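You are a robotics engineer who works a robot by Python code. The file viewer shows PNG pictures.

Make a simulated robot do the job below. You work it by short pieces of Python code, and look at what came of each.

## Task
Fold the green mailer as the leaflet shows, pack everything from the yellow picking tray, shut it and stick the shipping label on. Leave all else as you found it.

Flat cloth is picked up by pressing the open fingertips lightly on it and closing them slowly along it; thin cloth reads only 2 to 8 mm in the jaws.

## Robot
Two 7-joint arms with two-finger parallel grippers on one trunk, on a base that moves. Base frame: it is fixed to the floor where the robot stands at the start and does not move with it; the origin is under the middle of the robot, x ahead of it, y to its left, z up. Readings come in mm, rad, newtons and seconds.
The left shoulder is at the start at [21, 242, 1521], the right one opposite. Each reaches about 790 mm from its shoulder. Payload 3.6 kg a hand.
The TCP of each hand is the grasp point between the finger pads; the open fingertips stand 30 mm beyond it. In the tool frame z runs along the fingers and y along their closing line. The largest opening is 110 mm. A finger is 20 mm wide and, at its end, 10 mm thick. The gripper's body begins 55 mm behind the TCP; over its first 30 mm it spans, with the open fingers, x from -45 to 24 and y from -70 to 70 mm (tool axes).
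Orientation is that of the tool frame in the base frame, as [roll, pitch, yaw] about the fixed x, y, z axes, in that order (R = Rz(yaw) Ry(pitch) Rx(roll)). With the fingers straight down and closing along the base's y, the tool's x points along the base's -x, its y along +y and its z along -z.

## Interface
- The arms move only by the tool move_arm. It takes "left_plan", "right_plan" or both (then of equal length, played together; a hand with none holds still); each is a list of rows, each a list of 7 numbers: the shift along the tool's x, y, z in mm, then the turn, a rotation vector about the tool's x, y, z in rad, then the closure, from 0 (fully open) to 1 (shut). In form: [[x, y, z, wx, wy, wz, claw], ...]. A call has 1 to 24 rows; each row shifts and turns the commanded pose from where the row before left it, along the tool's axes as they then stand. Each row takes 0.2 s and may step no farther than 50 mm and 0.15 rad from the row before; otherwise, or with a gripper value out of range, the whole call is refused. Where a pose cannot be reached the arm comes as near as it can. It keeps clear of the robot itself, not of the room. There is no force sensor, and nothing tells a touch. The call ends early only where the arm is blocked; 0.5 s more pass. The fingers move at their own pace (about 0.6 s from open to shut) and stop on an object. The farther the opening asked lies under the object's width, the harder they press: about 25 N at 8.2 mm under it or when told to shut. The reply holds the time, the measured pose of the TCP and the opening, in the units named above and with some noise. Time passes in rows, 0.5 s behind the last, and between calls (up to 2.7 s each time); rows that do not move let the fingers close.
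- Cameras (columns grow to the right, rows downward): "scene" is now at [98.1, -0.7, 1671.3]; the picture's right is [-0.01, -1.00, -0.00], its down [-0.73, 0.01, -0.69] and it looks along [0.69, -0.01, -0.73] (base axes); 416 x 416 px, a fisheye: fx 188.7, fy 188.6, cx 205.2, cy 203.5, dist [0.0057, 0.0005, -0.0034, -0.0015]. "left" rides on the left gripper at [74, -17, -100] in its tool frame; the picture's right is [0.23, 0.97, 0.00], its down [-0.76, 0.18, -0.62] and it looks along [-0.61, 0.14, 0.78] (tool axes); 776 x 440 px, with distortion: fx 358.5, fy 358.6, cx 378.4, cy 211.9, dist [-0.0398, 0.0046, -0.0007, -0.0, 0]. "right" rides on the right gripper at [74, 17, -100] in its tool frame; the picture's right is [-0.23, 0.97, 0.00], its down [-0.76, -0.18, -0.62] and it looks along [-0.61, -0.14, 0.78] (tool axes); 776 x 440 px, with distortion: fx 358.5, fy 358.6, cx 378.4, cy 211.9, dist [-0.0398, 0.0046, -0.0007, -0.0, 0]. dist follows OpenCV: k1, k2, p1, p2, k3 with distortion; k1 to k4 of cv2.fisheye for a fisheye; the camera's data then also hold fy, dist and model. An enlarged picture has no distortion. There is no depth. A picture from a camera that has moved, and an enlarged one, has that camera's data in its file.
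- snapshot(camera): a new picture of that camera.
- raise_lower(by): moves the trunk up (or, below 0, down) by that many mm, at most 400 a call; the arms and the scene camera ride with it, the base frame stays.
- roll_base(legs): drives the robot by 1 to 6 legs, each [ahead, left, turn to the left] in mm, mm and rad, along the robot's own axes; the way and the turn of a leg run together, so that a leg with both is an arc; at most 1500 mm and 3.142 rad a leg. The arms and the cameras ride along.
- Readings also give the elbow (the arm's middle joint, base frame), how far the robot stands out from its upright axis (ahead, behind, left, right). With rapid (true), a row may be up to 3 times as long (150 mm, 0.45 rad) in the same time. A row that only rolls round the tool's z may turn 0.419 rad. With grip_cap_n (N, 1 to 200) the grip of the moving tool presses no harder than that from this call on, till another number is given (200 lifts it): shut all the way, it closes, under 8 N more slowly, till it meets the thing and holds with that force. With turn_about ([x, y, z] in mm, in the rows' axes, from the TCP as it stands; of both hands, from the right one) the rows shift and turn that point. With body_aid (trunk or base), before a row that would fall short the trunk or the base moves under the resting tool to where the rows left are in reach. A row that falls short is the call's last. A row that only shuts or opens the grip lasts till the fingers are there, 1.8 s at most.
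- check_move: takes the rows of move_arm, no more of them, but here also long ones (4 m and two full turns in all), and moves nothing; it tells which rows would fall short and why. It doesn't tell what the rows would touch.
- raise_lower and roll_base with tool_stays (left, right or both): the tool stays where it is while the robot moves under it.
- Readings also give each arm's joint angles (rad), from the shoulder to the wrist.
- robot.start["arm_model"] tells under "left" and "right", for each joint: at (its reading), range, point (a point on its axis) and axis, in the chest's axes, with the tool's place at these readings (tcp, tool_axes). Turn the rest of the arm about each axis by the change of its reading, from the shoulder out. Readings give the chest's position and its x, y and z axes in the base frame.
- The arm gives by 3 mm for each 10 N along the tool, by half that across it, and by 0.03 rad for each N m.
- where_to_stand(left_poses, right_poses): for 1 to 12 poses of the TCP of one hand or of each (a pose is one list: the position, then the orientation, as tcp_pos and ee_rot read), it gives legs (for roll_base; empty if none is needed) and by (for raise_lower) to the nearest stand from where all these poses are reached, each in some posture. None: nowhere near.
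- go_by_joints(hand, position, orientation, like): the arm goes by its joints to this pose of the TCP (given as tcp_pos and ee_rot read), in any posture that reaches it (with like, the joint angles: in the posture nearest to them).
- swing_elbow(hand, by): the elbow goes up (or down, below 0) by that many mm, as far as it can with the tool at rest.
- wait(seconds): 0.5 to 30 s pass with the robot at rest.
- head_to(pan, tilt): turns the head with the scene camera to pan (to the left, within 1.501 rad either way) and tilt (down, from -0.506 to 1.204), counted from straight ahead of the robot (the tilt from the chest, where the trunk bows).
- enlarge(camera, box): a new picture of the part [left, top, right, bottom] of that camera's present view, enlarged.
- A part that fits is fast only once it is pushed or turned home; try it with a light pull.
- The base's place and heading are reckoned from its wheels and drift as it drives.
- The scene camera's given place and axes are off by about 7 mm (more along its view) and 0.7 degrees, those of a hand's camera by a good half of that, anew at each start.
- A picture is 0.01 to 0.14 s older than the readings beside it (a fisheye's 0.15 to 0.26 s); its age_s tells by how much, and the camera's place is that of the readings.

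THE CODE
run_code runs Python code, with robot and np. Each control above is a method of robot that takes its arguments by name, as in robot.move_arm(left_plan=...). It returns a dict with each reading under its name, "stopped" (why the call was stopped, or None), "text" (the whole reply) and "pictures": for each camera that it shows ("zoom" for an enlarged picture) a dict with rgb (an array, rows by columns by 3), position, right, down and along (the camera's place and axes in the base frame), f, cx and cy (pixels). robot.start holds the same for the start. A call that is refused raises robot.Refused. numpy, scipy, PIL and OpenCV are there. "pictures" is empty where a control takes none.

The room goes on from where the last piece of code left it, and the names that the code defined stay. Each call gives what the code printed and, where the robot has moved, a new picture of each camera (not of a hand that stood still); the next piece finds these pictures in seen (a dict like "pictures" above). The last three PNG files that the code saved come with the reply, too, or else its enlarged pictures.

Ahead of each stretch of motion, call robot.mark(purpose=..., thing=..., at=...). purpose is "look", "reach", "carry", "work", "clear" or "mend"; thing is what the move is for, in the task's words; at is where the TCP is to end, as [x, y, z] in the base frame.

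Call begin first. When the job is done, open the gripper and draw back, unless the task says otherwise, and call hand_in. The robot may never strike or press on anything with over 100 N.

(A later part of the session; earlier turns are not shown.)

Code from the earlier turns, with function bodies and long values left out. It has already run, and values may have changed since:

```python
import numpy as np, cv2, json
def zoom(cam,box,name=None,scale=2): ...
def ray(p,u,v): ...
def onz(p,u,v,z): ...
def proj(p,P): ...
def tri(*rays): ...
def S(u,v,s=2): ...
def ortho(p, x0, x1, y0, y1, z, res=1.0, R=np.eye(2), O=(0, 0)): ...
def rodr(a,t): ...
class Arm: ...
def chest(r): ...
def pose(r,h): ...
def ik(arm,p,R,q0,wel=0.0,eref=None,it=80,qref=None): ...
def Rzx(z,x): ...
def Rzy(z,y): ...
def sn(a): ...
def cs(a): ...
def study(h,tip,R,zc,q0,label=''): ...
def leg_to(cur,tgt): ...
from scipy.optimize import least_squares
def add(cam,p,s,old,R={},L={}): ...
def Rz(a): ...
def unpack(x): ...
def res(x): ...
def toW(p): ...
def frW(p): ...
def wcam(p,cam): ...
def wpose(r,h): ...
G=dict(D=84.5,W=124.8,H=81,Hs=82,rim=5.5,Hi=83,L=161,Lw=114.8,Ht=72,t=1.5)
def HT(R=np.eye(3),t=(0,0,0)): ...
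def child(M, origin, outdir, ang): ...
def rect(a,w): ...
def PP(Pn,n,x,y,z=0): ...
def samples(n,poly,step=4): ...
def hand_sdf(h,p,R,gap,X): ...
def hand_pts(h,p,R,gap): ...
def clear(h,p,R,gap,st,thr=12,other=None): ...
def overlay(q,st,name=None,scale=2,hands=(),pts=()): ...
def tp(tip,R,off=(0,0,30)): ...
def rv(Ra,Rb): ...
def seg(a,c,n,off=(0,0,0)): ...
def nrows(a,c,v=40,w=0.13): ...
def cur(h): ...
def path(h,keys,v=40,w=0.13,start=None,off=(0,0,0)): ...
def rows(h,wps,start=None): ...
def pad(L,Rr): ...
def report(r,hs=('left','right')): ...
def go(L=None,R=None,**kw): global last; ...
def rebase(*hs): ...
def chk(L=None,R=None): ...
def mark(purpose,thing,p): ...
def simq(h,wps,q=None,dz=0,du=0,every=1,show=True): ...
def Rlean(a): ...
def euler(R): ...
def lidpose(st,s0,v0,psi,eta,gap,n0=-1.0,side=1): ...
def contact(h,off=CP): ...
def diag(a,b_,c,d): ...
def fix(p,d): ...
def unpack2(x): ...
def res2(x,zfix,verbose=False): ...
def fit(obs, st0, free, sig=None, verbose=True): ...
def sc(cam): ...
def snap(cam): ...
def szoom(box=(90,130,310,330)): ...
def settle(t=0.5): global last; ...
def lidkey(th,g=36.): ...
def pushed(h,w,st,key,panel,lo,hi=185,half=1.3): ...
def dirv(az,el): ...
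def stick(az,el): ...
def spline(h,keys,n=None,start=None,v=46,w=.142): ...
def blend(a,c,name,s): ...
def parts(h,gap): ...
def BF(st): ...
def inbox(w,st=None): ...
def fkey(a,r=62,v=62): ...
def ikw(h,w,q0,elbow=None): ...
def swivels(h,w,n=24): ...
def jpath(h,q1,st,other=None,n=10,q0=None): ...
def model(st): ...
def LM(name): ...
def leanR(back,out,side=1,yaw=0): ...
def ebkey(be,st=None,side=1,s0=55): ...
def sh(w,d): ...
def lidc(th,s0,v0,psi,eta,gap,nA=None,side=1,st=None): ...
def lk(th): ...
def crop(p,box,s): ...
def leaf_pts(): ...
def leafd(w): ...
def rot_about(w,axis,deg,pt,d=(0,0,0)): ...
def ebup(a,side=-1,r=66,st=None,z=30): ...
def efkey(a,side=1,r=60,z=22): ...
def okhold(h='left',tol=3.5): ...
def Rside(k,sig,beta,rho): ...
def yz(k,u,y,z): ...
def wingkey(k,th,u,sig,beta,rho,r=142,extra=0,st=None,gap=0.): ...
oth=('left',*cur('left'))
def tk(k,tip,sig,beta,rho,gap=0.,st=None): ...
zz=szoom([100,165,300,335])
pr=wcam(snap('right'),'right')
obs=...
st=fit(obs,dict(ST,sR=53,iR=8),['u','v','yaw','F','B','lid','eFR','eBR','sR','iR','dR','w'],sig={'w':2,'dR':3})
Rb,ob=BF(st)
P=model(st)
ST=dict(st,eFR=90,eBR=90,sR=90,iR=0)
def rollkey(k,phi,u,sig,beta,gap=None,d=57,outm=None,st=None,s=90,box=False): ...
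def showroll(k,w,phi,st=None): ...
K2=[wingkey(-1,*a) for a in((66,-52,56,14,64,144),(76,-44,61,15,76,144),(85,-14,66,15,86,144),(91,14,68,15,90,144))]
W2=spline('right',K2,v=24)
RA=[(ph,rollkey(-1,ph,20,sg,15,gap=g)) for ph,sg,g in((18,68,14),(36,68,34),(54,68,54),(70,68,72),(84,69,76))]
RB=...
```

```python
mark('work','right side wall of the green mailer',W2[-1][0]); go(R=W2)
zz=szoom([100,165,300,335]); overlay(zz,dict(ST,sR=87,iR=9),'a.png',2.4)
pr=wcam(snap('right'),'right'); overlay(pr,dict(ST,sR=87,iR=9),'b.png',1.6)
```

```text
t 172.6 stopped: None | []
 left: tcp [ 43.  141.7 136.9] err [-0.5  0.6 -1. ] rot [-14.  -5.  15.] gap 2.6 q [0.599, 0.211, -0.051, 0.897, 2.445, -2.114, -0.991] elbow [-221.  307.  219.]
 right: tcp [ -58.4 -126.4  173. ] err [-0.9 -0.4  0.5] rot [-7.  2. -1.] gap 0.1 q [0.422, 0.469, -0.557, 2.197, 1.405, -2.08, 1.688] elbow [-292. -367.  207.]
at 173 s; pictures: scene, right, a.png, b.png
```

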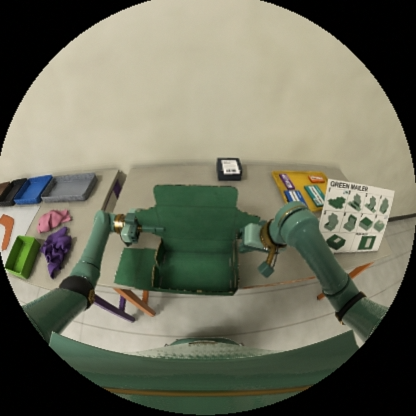

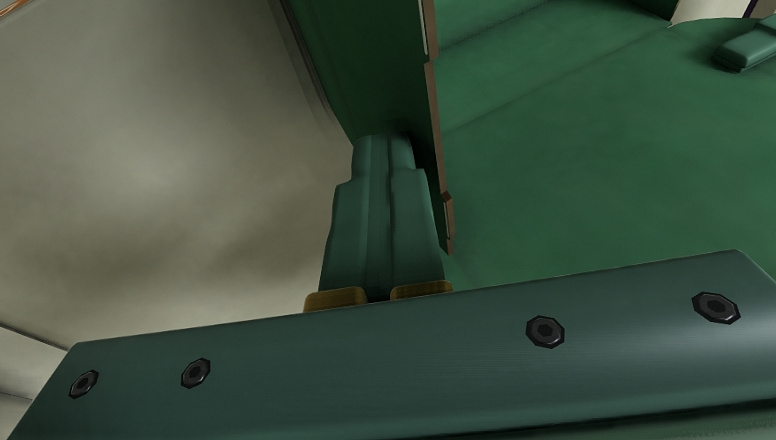

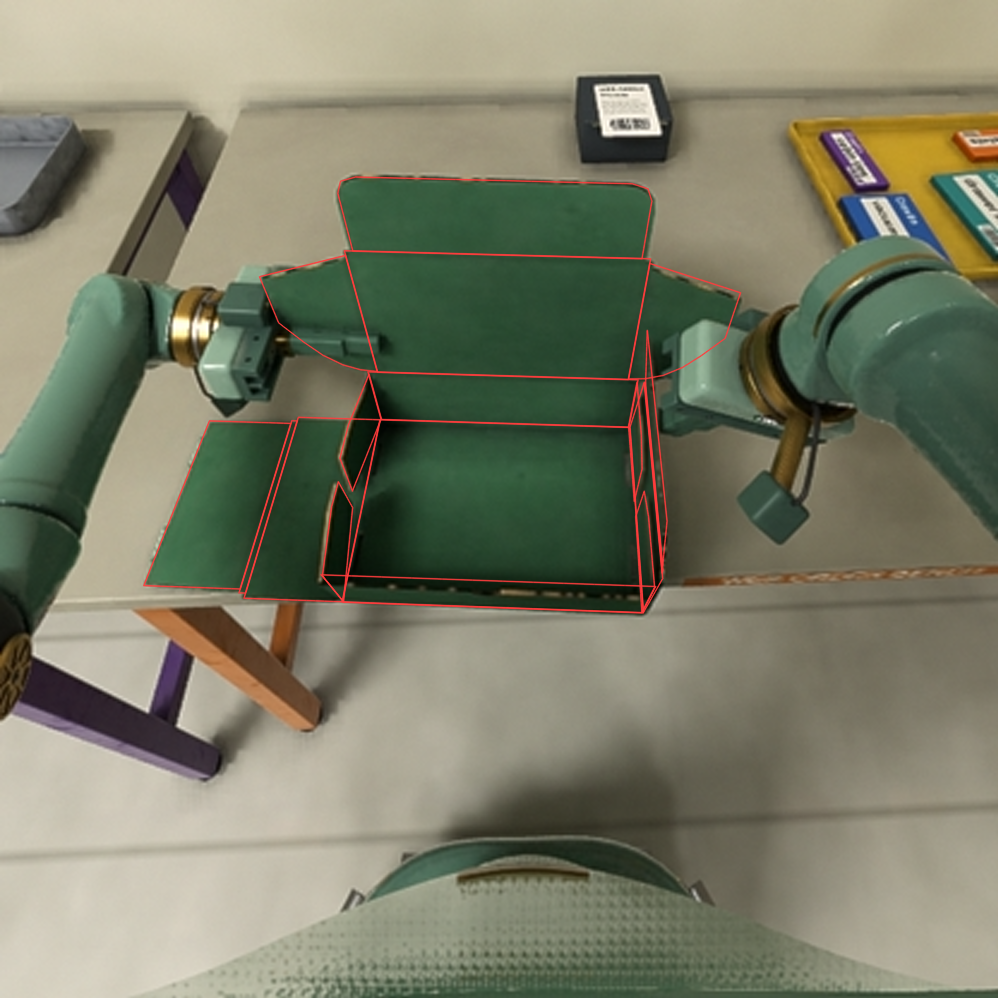

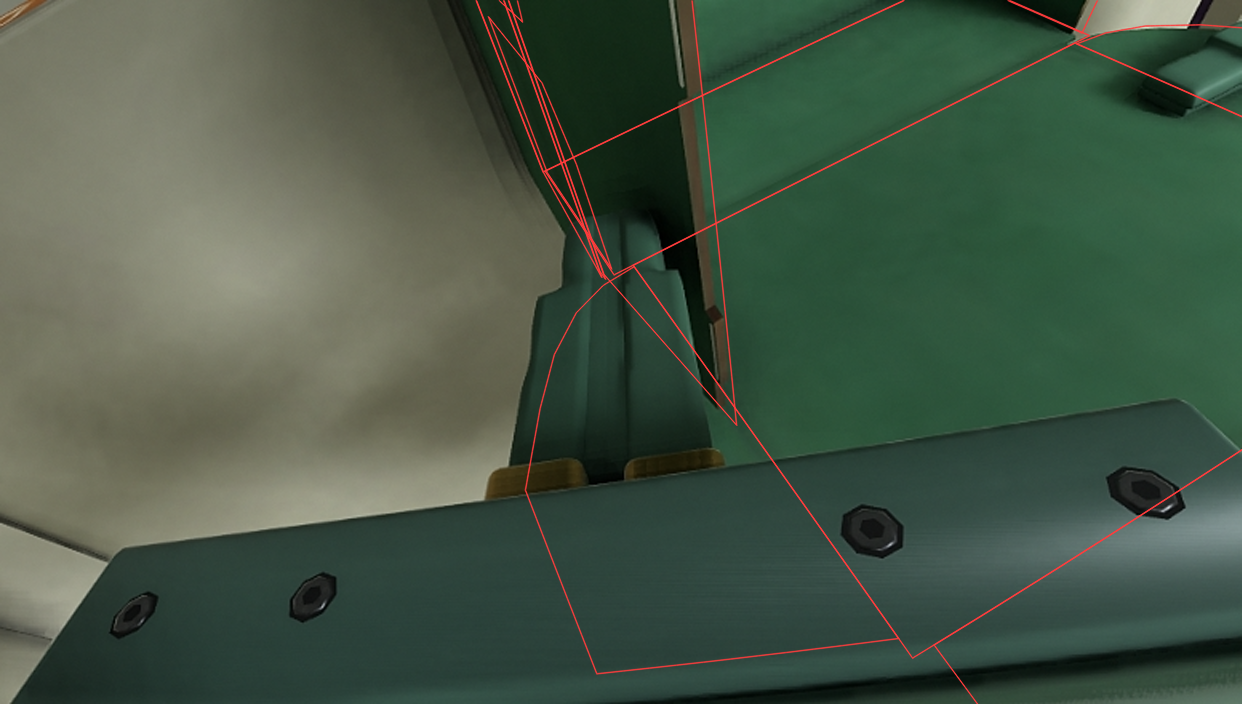

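```python
z2=szoom([205,215,255,280]); overlay(z2,None,'a.png',2.4)
z3=szoom([150,215,250,285]); overlay(z3,None,'b.png',2.4)
overlay(z3,dict(ST,sR=87,iR=7,F=79),'c.png',2.4)
```

```text
at 173 s; pictures: a.png, b.png, c.png
```

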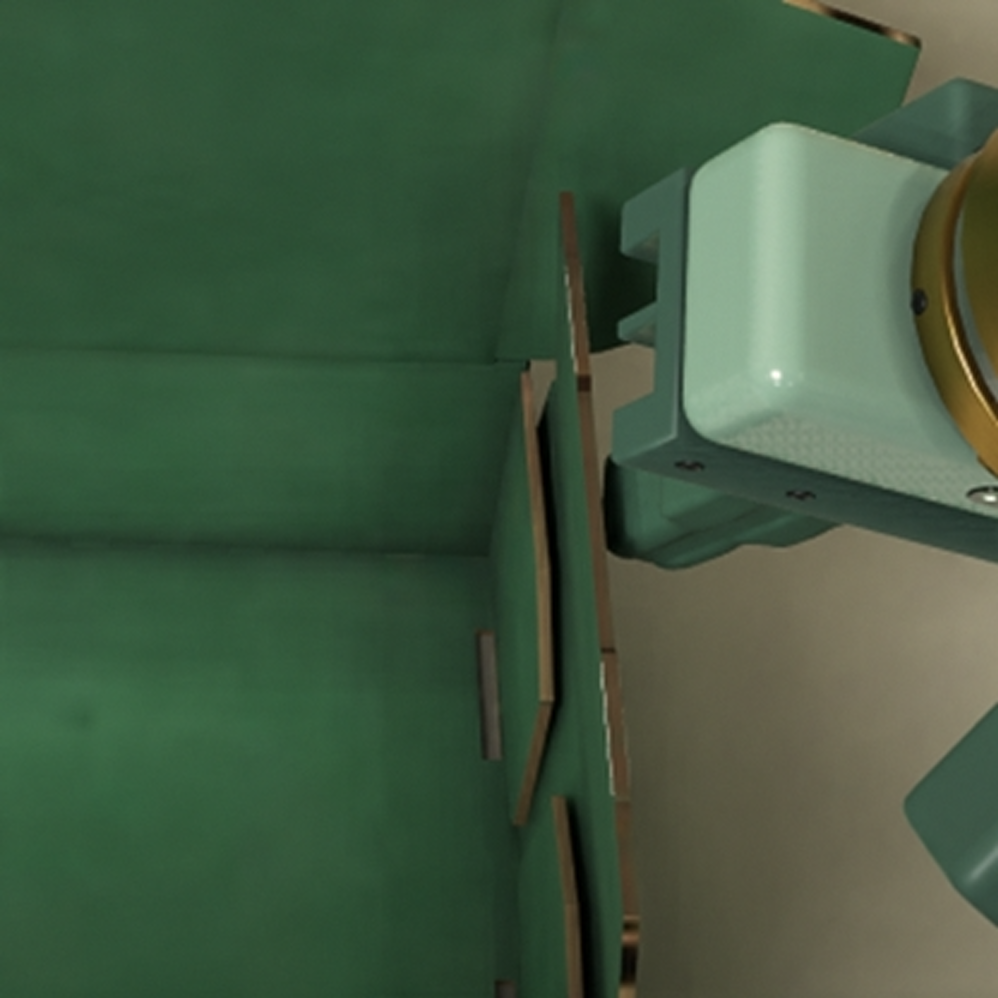

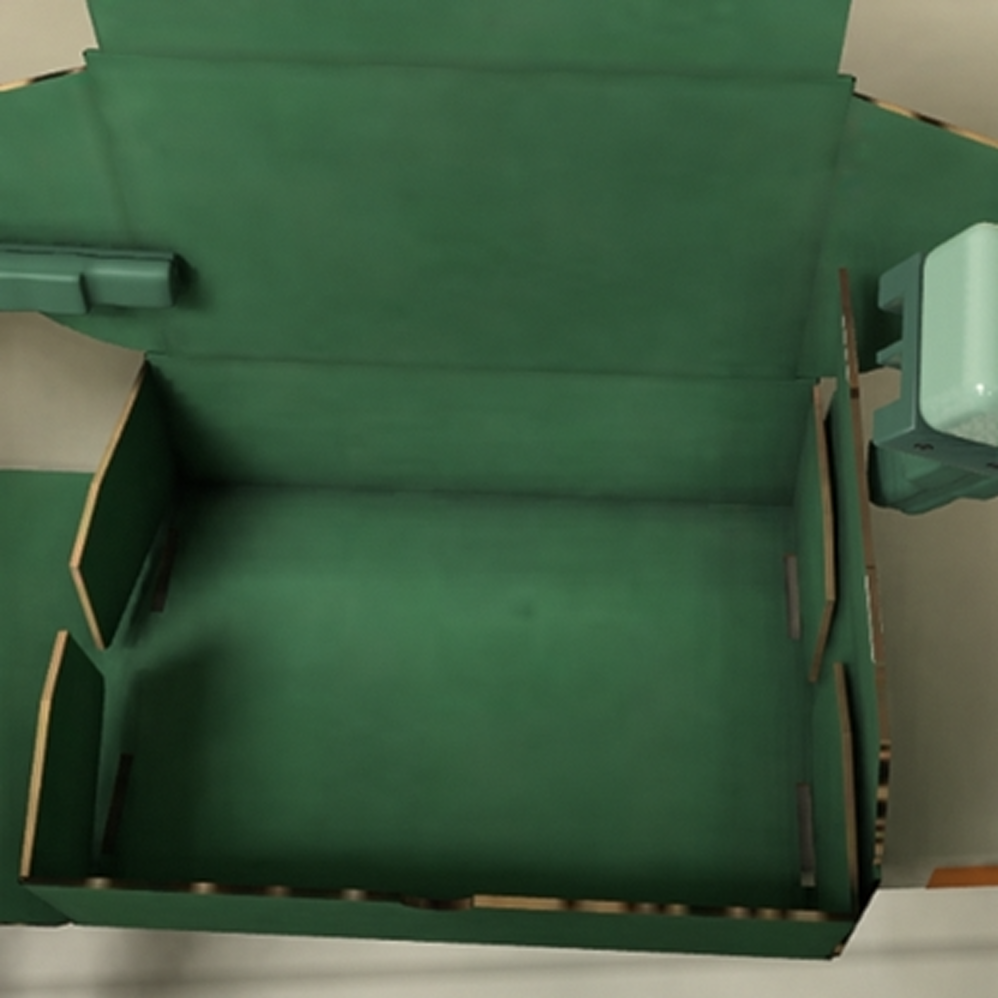

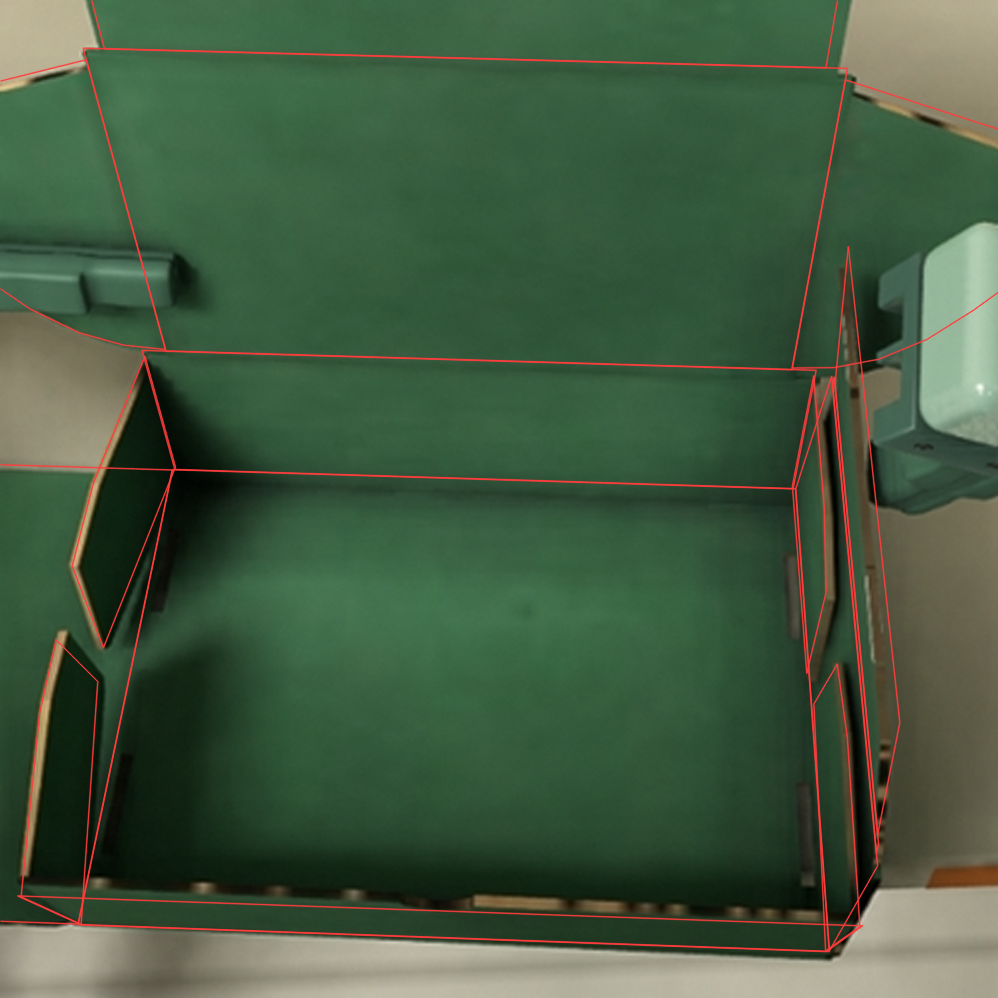

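```python
obs=[(z3,2.4,{'frontCL':(22,880),'frontCR':(858,917),'baseFL':(77,923),'baseFR':(832,955),'backCL':(147,355),'backCR':(818,378),'lidCL':(87,52),'lidCR':(855,77),'eBchL':(74,567),'eBtipL':(103,648),'eFtipL':(63,632),'eBchR':(831,600),'eBtipR':(813,680),'eFtipR':(840,664),'innBR':(843,268),'rimBR':(835,378),'rimFR':(880,885)}),
     (pr,1.6,{'backCL':(1072,42),'baseBR':(541,175),'innBR':(722,408)})]
st=fit(obs,dict(ST,sR=87,iR=7,F=81),['u','v','yaw','F','B','lid','eFR','eBR','eFL','eBL','sR','iR','w'],sig={'w':2})
overlay(pr,st,'b.png',1.6)
```

```text
{'u': '-52.6+-0.8', 'v': '16.8+-0.6', 'yaw': '-4.8+-0.1', 'F': '81.9+-0.6', 'B': '103.4+-1.7', 'lid': '-23.8+-2.9', 'eFR': '88.9+-0.8', 'eBR': '91.3+-1.2', 'eFL': '82.9+-0.8', 'eBL': '86.1+-1.0', 'sR': '86.6+-0.7', 'iR': '10.1+-1.3', 'w': '-4.8+-1.2'}
   {'frontCL': (1, -1), 'frontCR': (0, 0), 'baseFL': (2, -1), 'baseFR': (-2, 1), 'backCL': (-3, 19), 'backCR': (2, 21), 'lidCL': (4, 0), 'lidCR': (-2, 1), 'eBchL': (14, -4), 'eBtipL': (-1, -4), 'eFtipL': (0, 0), 'eBchR': (-4, -5), 'eBtipR': (2, -4), 'eFtipR': (0, 1), 'innBR': (0, -3), 'rimBR': (1, 2), 'rimFR': (-1, -4)}
   {'backCL': (11, -34), 'baseBR': (-3, -4), 'innBR': (0, 1)}
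at 173 s; pictures: b.png
```

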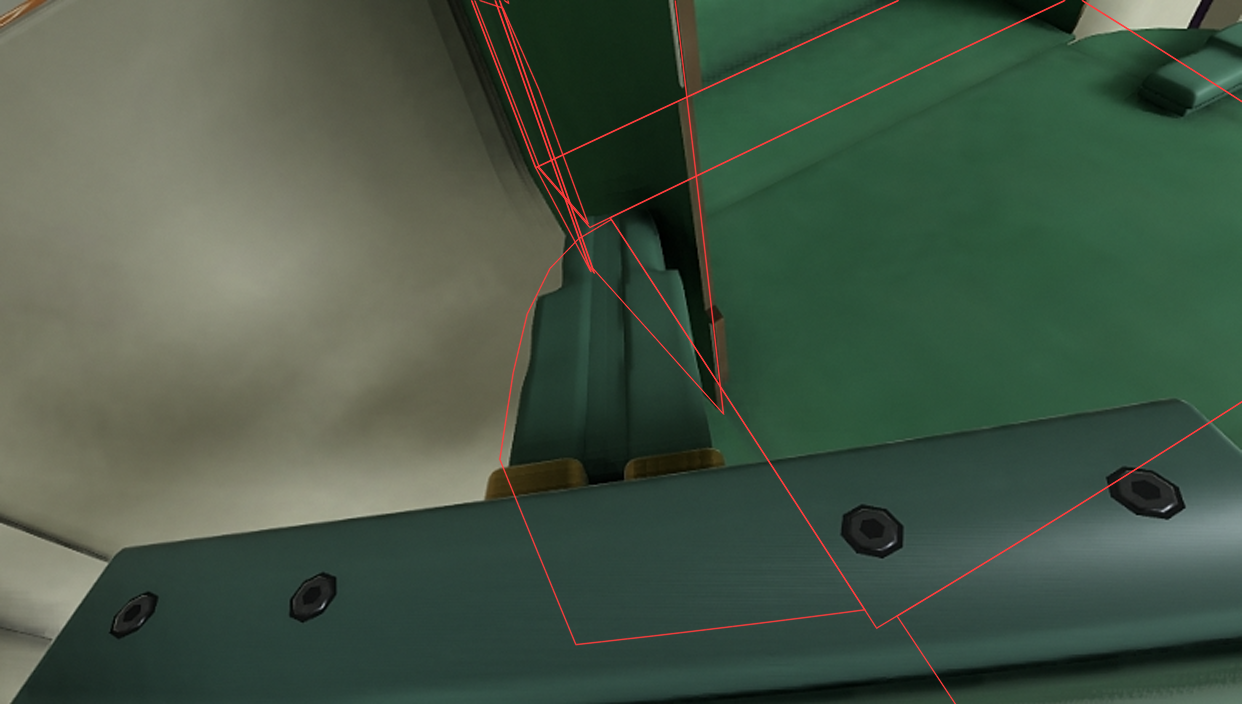

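```python
def fit(obs,st0,free,sig=None,verbose=True):
    def mk(x): s=dict(st0); s.update(zip(free,x)); return s
    x0=np.array([st0.get(k,0.) for k in free],float)
    def f(dx):
        Pn=model(mk(x0+dx)); o=[]
        for q,s,D in obs:
            for n,uv in D.items():
                X=PP(Pn,*LM(n)); o+=list((proj(q,X)[0]-S(*uv,s))*np.linalg.norm(X-q['position'])/q['f'])
        return np.r_[o,dx/np.array([(sig or {}).get(k,60) for k in free])]
    so=least_squares(f,np.zeros(len(free)),x_scale=1.); so=least_squares(f,so.x,loss='soft_l1',f_scale=1.5); st=mk(x0+so.x)
    if verbose:
        sd=np.sqrt(np.diag(np.linalg.pinv(so.jac.T@so.jac)))
        print({k:f'{st[k]:.1f}+-{s_:.1f}' for k,s_ in zip(free,sd)})
        e=f(so.x); i=0
        for q,s,D in obs:
            print('  ',{n:tuple(np.round(e[i+2*j:i+2*j+2]).astype(int).tolist()) for j,n in enumerate(D)}); i+=2*len(D)
    return {k:float(v) for k,v in st.items()}
st=fit(obs,dict(ST,sR=87,iR=7,F=81),['u','v','yaw','F','B','lid','eFR','eBR','eFL','eBL','sR','iR','w'],sig={'w':2})
overlay(pr,st,'b.png',1.6)
```

```text
{'u': '-52.6+-0.8', 'v': '16.8+-0.6', 'yaw': '-4.8+-0.1', 'F': '81.9+-0.6', 'B': '103.4+-1.7', 'lid': '-23.8+-2.9', 'eFR': '88.9+-0.8', 'eBR': '91.3+-1.2', 'eFL': '82.9+-0.8', 'eBL': '86.1+-1.0', 'sR': '86.6+-0.7', 'iR': '10.1+-1.3', 'w': '-4.8+-1.2'}
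   {'frontCL': (1, -1), 'frontCR': (0, 0), 'baseFL': (2, -1), 'baseFR': (-2, 1), 'backCL': (-3, 19), 'backCR': (2, 21), 'lidCL': (4, 0), 'lidCR': (-2, 1), 'eBchL': (14, -4), 'eBtipL': (-1, -4), 'eFtipL': (0, 0), 'eBchR': (-4, -5), 'eBtipR': (2, -4), 'eFtipR': (0, 1), 'innBR': (0, -3), 'rimBR': (1, 2), 'rimFR': (-1, -4)}
   {'backCL': (11, -34), 'baseBR': (-3, -4), 'innBR': (0, 1)}
at 173 s; pictures: b.png
```

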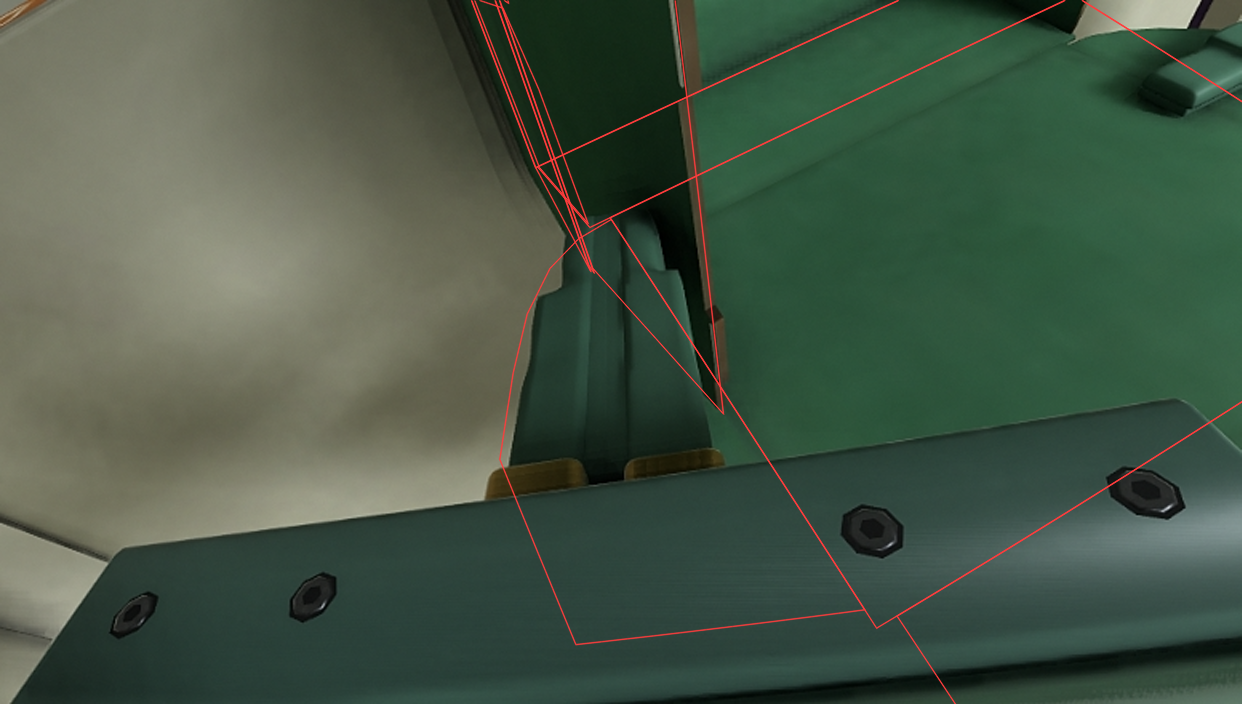

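```python
D=obs[0][2]
for s_ in 'LR': D['eBlow'+s_]=D.pop('eBtip'+s_); D['eBtip'+s_]=D.pop('eBch'+s_)
st=fit(obs,dict(ST,sR=87,iR=7,F=81),['u','v','yaw','F','B','lid','eFR','eBR','eFL','eBL','sR','iR','w'],sig={'w':2})
overlay(pr,st,'b.png',1.6)
```

```text
{'u': '-53.0+-0.7', 'v': '17.3+-0.4', 'yaw': '-4.7+-0.1', 'F': '82.2+-0.6', 'B': '87.8+-0.5', 'lid': '1.2+-0.7', 'eFR': '88.6+-0.8', 'eBR': '88.5+-0.6', 'eFL': '83.3+-0.8', 'eBL': '79.9+-0.7', 'sR': '86.3+-0.6', 'iR': '10.2+-1.2', 'w': '-4.8+-0.9'}
   {'frontCL': (1, 0), 'frontCR': (0, 0), 'baseFL': (1, 0), 'baseFR': (-2, 1), 'backCL': (1, -1), 'backCR': (0, 0), 'lidCL': (2, 0), 'lidCR': (-2, 0), 'eFtipL': (0, 1), 'eFtipR': (0, 1), 'innBR': (0, -3), 'rimBR': (1, 2), 'rimFR': (0, -4), 'eBlowL': (1, -2), 'eBtipL': (0, -1), 'eBlowR': (0, -1), 'eBtipR': (0, 0)}
   {'backCL': (2, -3), 'baseBR': (-2, -4), 'innBR': (0, 1)}
at 173 s; pictures: b.png
```

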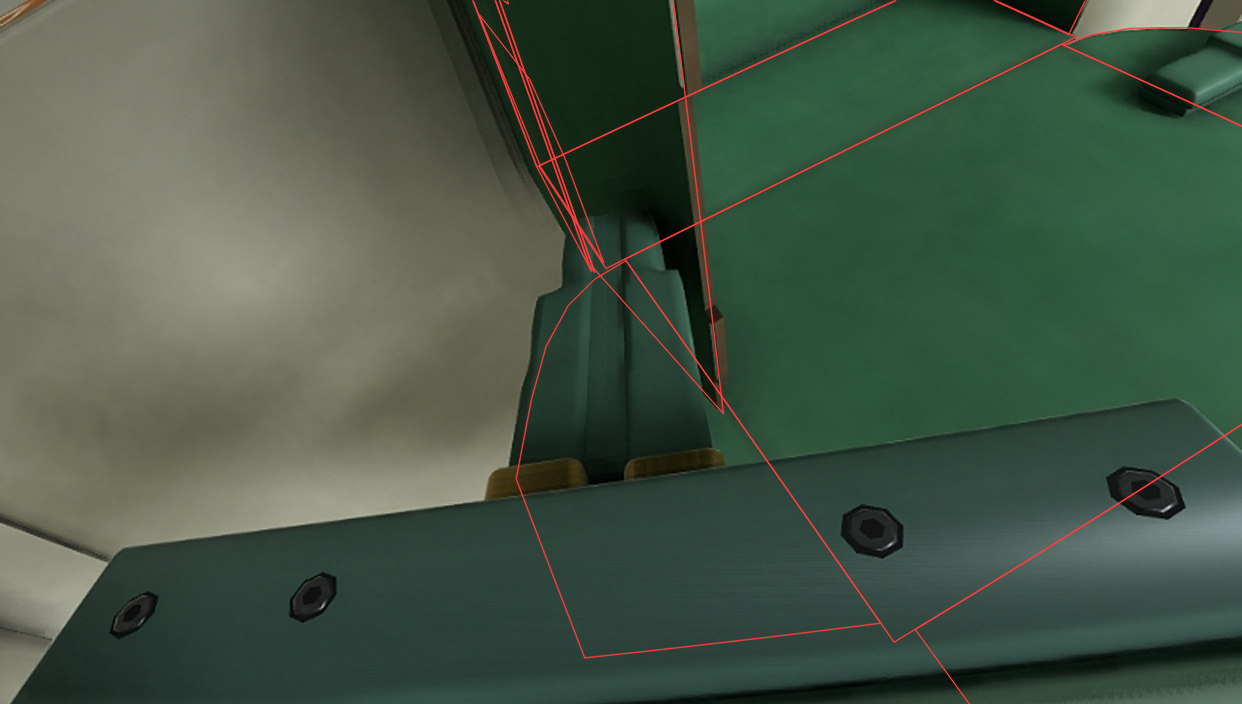

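```python
st.pop('w',None); ST=dict(st,sR=90,iR=0,eFR=90,eBR=90)
RA=[(ph,rollkey(-1,ph,20,sg,15,gap=g)) for ph,sg,g in((16,68,12),(28,68,25),(40,68,38),(52,68,52),(64,68,66),(75,68,74),(85,69,74))]
mark('work','right inner wall of the green mailer',RA[-1][1][0]); go(R=[w for _,w in RA])
zz=szoom([150,205,270,290]); overlay(zz,dict(ST,iR=85),'a.png',2.4)
pr=wcam(snap('right'),'right'); overlay(pr,dict(ST,iR=85),'b.png',1.6)
```

```text
t 174.3 stopped: None | []
 left: tcp [ 42.7 141.8 136.7] err [-0.8  0.7 -1.2] rot [-14.  -3.  13.] gap 2.6 q [0.599, 0.211, -0.052, 0.895, 2.447, -2.115, -0.991] elbow [-221.  307.  219.]
 right: tcp [-50.5 -97.4 109.2] err [-0.4 -0.4 -0.1] rot [-0. -2. -1.] gap 74.2 q [0.333, 0.367, -0.611, 2.035, 1.122, -1.873, 1.492] elbow [-315. -337.  187.]
at 174 s; pictures: scene, right, a.png, b.png
```

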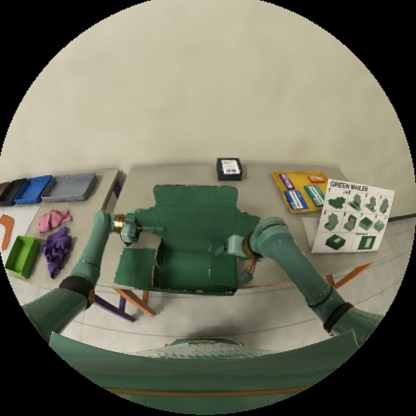

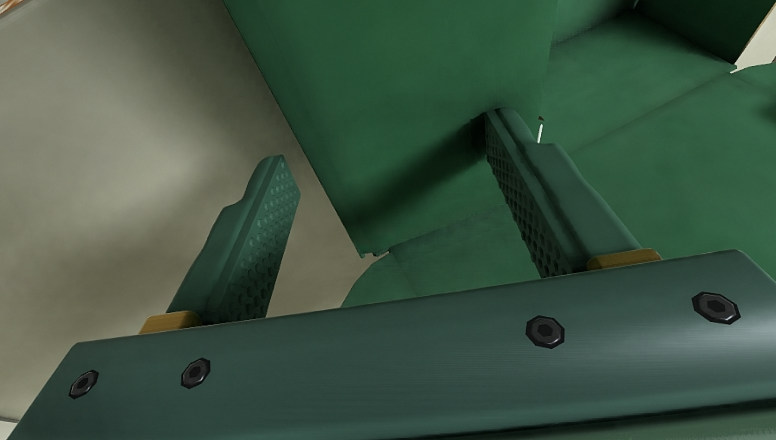

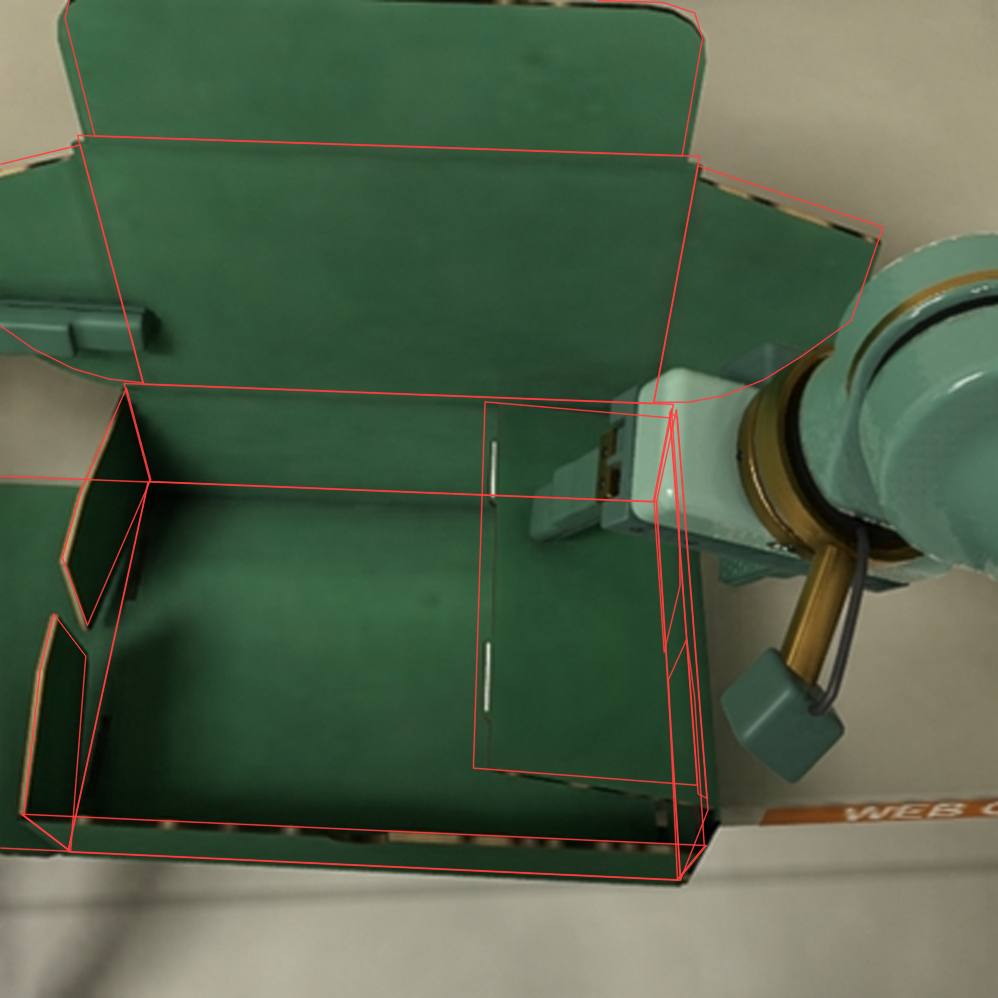

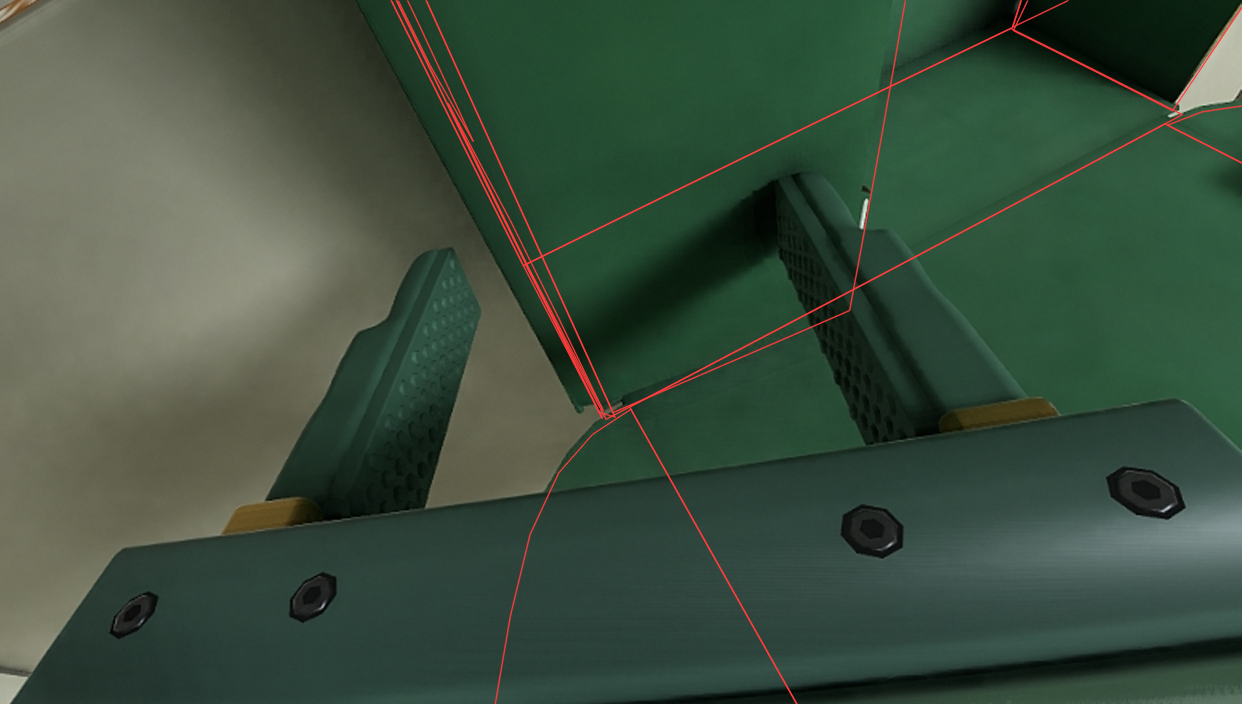

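```python
RB=[(ph,rollkey(-1,ph,20,sg,15,outm=m,d=d_)) for ph,sg,m,d_ in((96,70,5,56),(108,72,2,55),(120,75,1,55),(132,78,.5,55),(144,81,.5,55),(155,85,0,55),(165,88,0,55),(174,90,0,55))]
for ph,w in RB: showroll(-1,w,ph)
mark('work','right inner wall of the green mailer',RB[-1][1][0]); go(R=[w for _,w in RB[:5]])
zz=szoom([150,205,270,290]); overlay(zz,dict(ST,iR=144),'a.png',2.4)
pr=wcam(snap('right'),'right'); overlay(pr,dict(ST,iR=144),'b.png',1.6)
```

```text
96 gap 66 inner pad y 56 z 85 outer y -6 z 63 | tip+/iR:1 tip-/sR:6 tip-/eBR:7
108 gap 60 inner pad y 54 z 74 outer y -3 z 55 | tip+/iR:1 tip-/sR:3 tip-/eBR:4
120 gap 55 inner pad y 51 z 63 outer y -2 z 49 | tip+/iR:2 tip-/sR:2 tip-/eBR:3 fin-/sR:9
132 gap 48 inner pad y 45 z 53 outer y -2 z 43 | tip-/sR:1 tip+/iR:2 tip-/eBR:3 fin-/sR:7
144 gap 40 inner pad y 38 z 44 outer y -2 z 38 | tip+/iR:1 tip-/sR:2 tip-/eBR:3 fin-/sR:6 fin-/eBR:8 fin-/rR:9
155 gap 31 inner pad y 30 z 37 outer y -1 z 35 | tip-/sR:1 tip+/iR:1 tip-/eBR:3 fin-/sR:4 fin-/eBR:5 fin-/rR:6
165 gap 22 inner pad y 21 z 33 outer y -1 z 32 | tip+/iR:1 tip-/sR:1 fin-/sR:2 tip-/eBR:3 fin-/rR:3 fin-/eBR:4 fin+/iR:7 fin-/iR:9
174 gap 14 inner pad y 13 z 30 outer y -1 z 30 | tip+/iR:1 fin-/rR:1 fin-/sR:1 tip-/sR:1 tip-/eBR:3 fin-/eBR:3 fin+/iR:4 fin-/iR:7 fin+/rR:7
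t 175.8 stopped: None | []
 left: tcp [ 43.9 142.1 138. ] err [0.4 1.  0.1] rot [-10.  -7.  14.] gap 2.6 q [0.6, 0.213, -0.052, 0.899, 2.447, -2.117, -0.991] elbow [-221.  307.  219.]
 right: tcp [-51.  -92.8  71.9] err [-1.1  1.2  2.6] rot [-6.  2.  1.] gap 40.6 q [0.368, 0.291, -0.73, 1.909, 0.976, -1.991, 1.548] elbow [-305. -311.  182.]
at 176 s; pictures: scene, right, left, a.png, b.png
```

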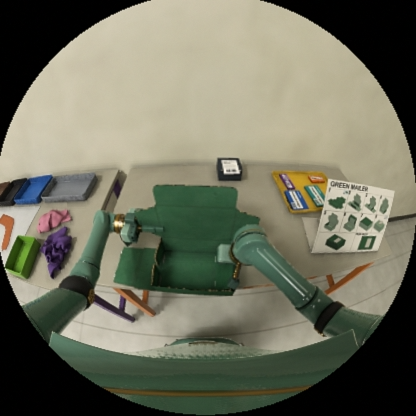

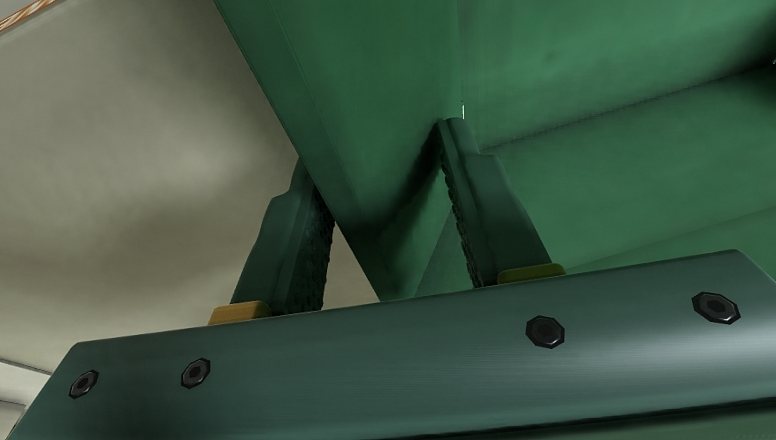

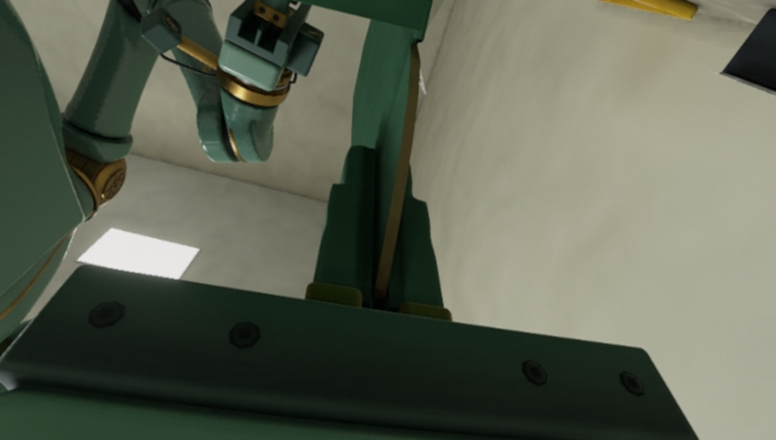

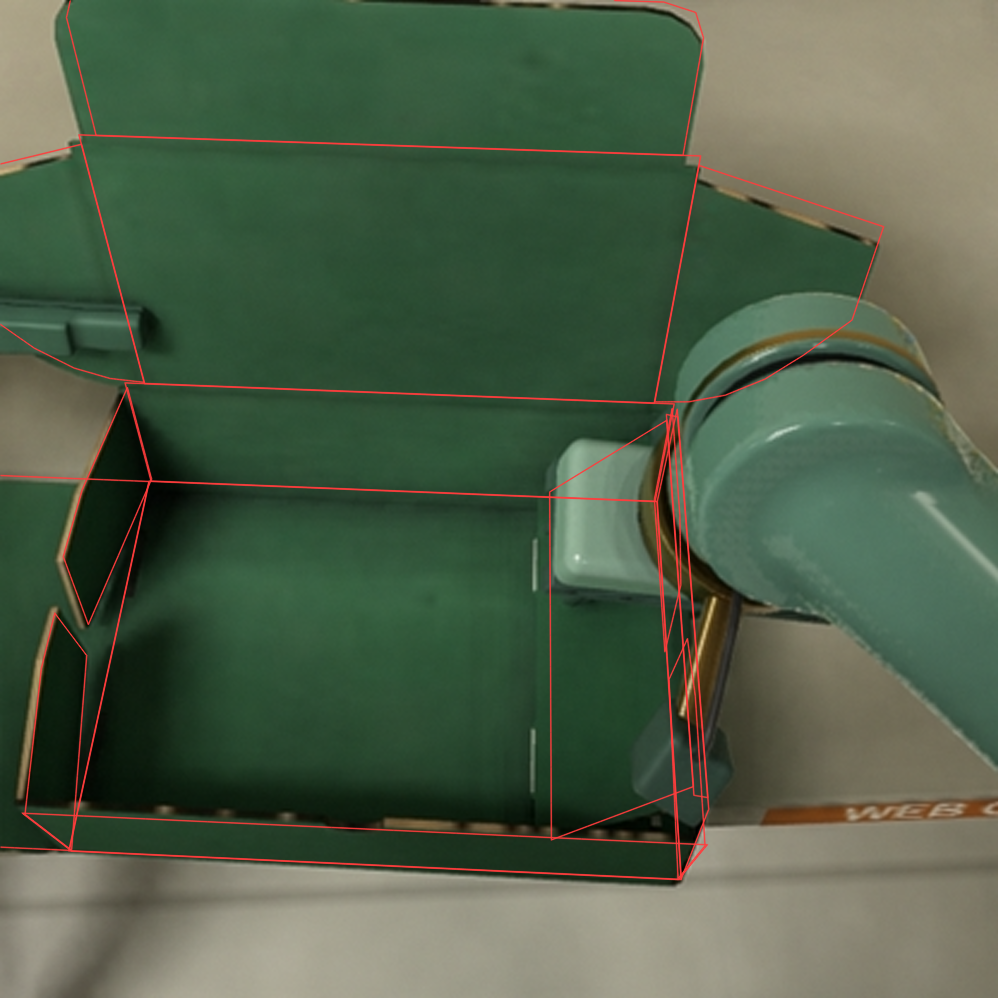

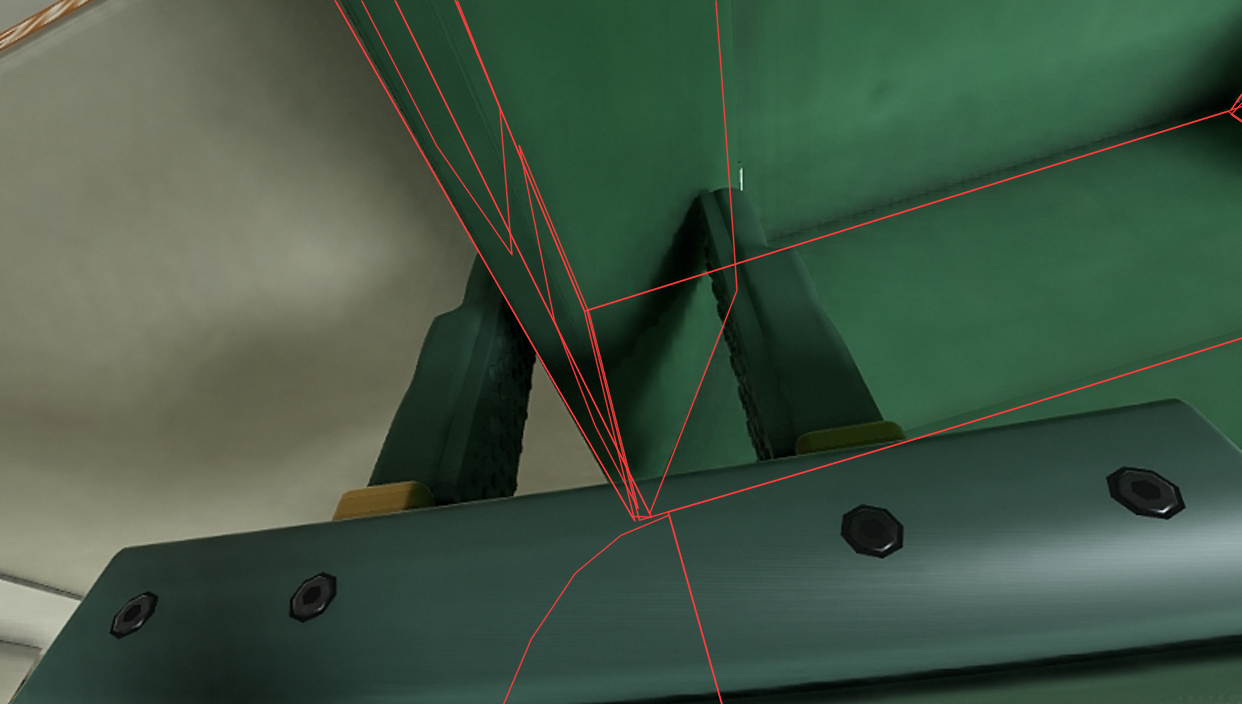

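```python
w=RB[-1][1]; Rb,ob=BF(ST)
Rq=Rside(-1,90,15,90); sq=inbox((*tp([20,-(G['W']-2.75),29],Rq),0.))
print(w[0],sq[0])
r=go(R=[w for _,w in RB[5:]]+[(sq[0],sq[1],5.),sq,sq])
print(r['text'])
zz=szoom([150,205,270,290]); overlay(zz,None,'a.png',2.4)
pr=wcam(snap('right'),'right'); overlay(pr,None,'b.png',1.6)
```

```text
[ -50.5 -101.8   58.7] [ -50.8 -104.7   58. ]
t 177.1 stopped: None | []
 left: tcp [ 43.5 141.6 137.2] err [ 0.   0.5 -0.7] rot [-15.  -6.  11.] gap 2.6 q [0.599, 0.209, -0.052, 0.895, 2.445, -2.117, -0.993] elbow [-221.  304.  216.]
 right: tcp [-51.9 -98.5  65.7] err [-1.1  6.3  7.7] rot [21. -4. -6.] gap 21.9 q [0.382, 0.255, -0.763, 1.874, 0.942, -2.122, 1.607] elbow [-299. -300.  180.]
time_s: 177.1
left_tcp_pos: [796.6, 108.8, 938.7]
left_ee_rot: [-2.805, 1.532, 1.411]
left_finger_gap: 2.6
left_joint angles: [0.599, 0.209, -0.052, 0.895, 2.445, -2.117, -0.993]
left_elbow: [620.5, 364.8, 1017.1]
right_tcp_pos: [611.8, -71.7, 867.2]
right_ee_rot: [3.12, 0.264, 2.629]
right_finger_gap: 21.9
right_joint angles: [0.382, 0.255, -0.763, 1.874, 0.942, -2.122, 1.607]
right_elbow: [304.3, -155.4, 981.2]
right joints allow a turn about the tool's z of: [1.396, -5.061]
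trunk travel left (down, up): [-385.0, 378.0]
robot x, y, heading: [286.5, 184.9, -0.439]
stands out: [562.0, 313.0, 389.0, 368.0]
chest position: [312.7, 174.8, 1272.3]
chest axes: [[0.9019, -0.4242, -0.0816], [0.4256, 0.9049, -0.001], [0.0742, -0.0338, 0.9967]]
head pan, tilt: [-0.007, 0.813]
at 177 s; pictures: scene, right, left, a.png, b.png
```

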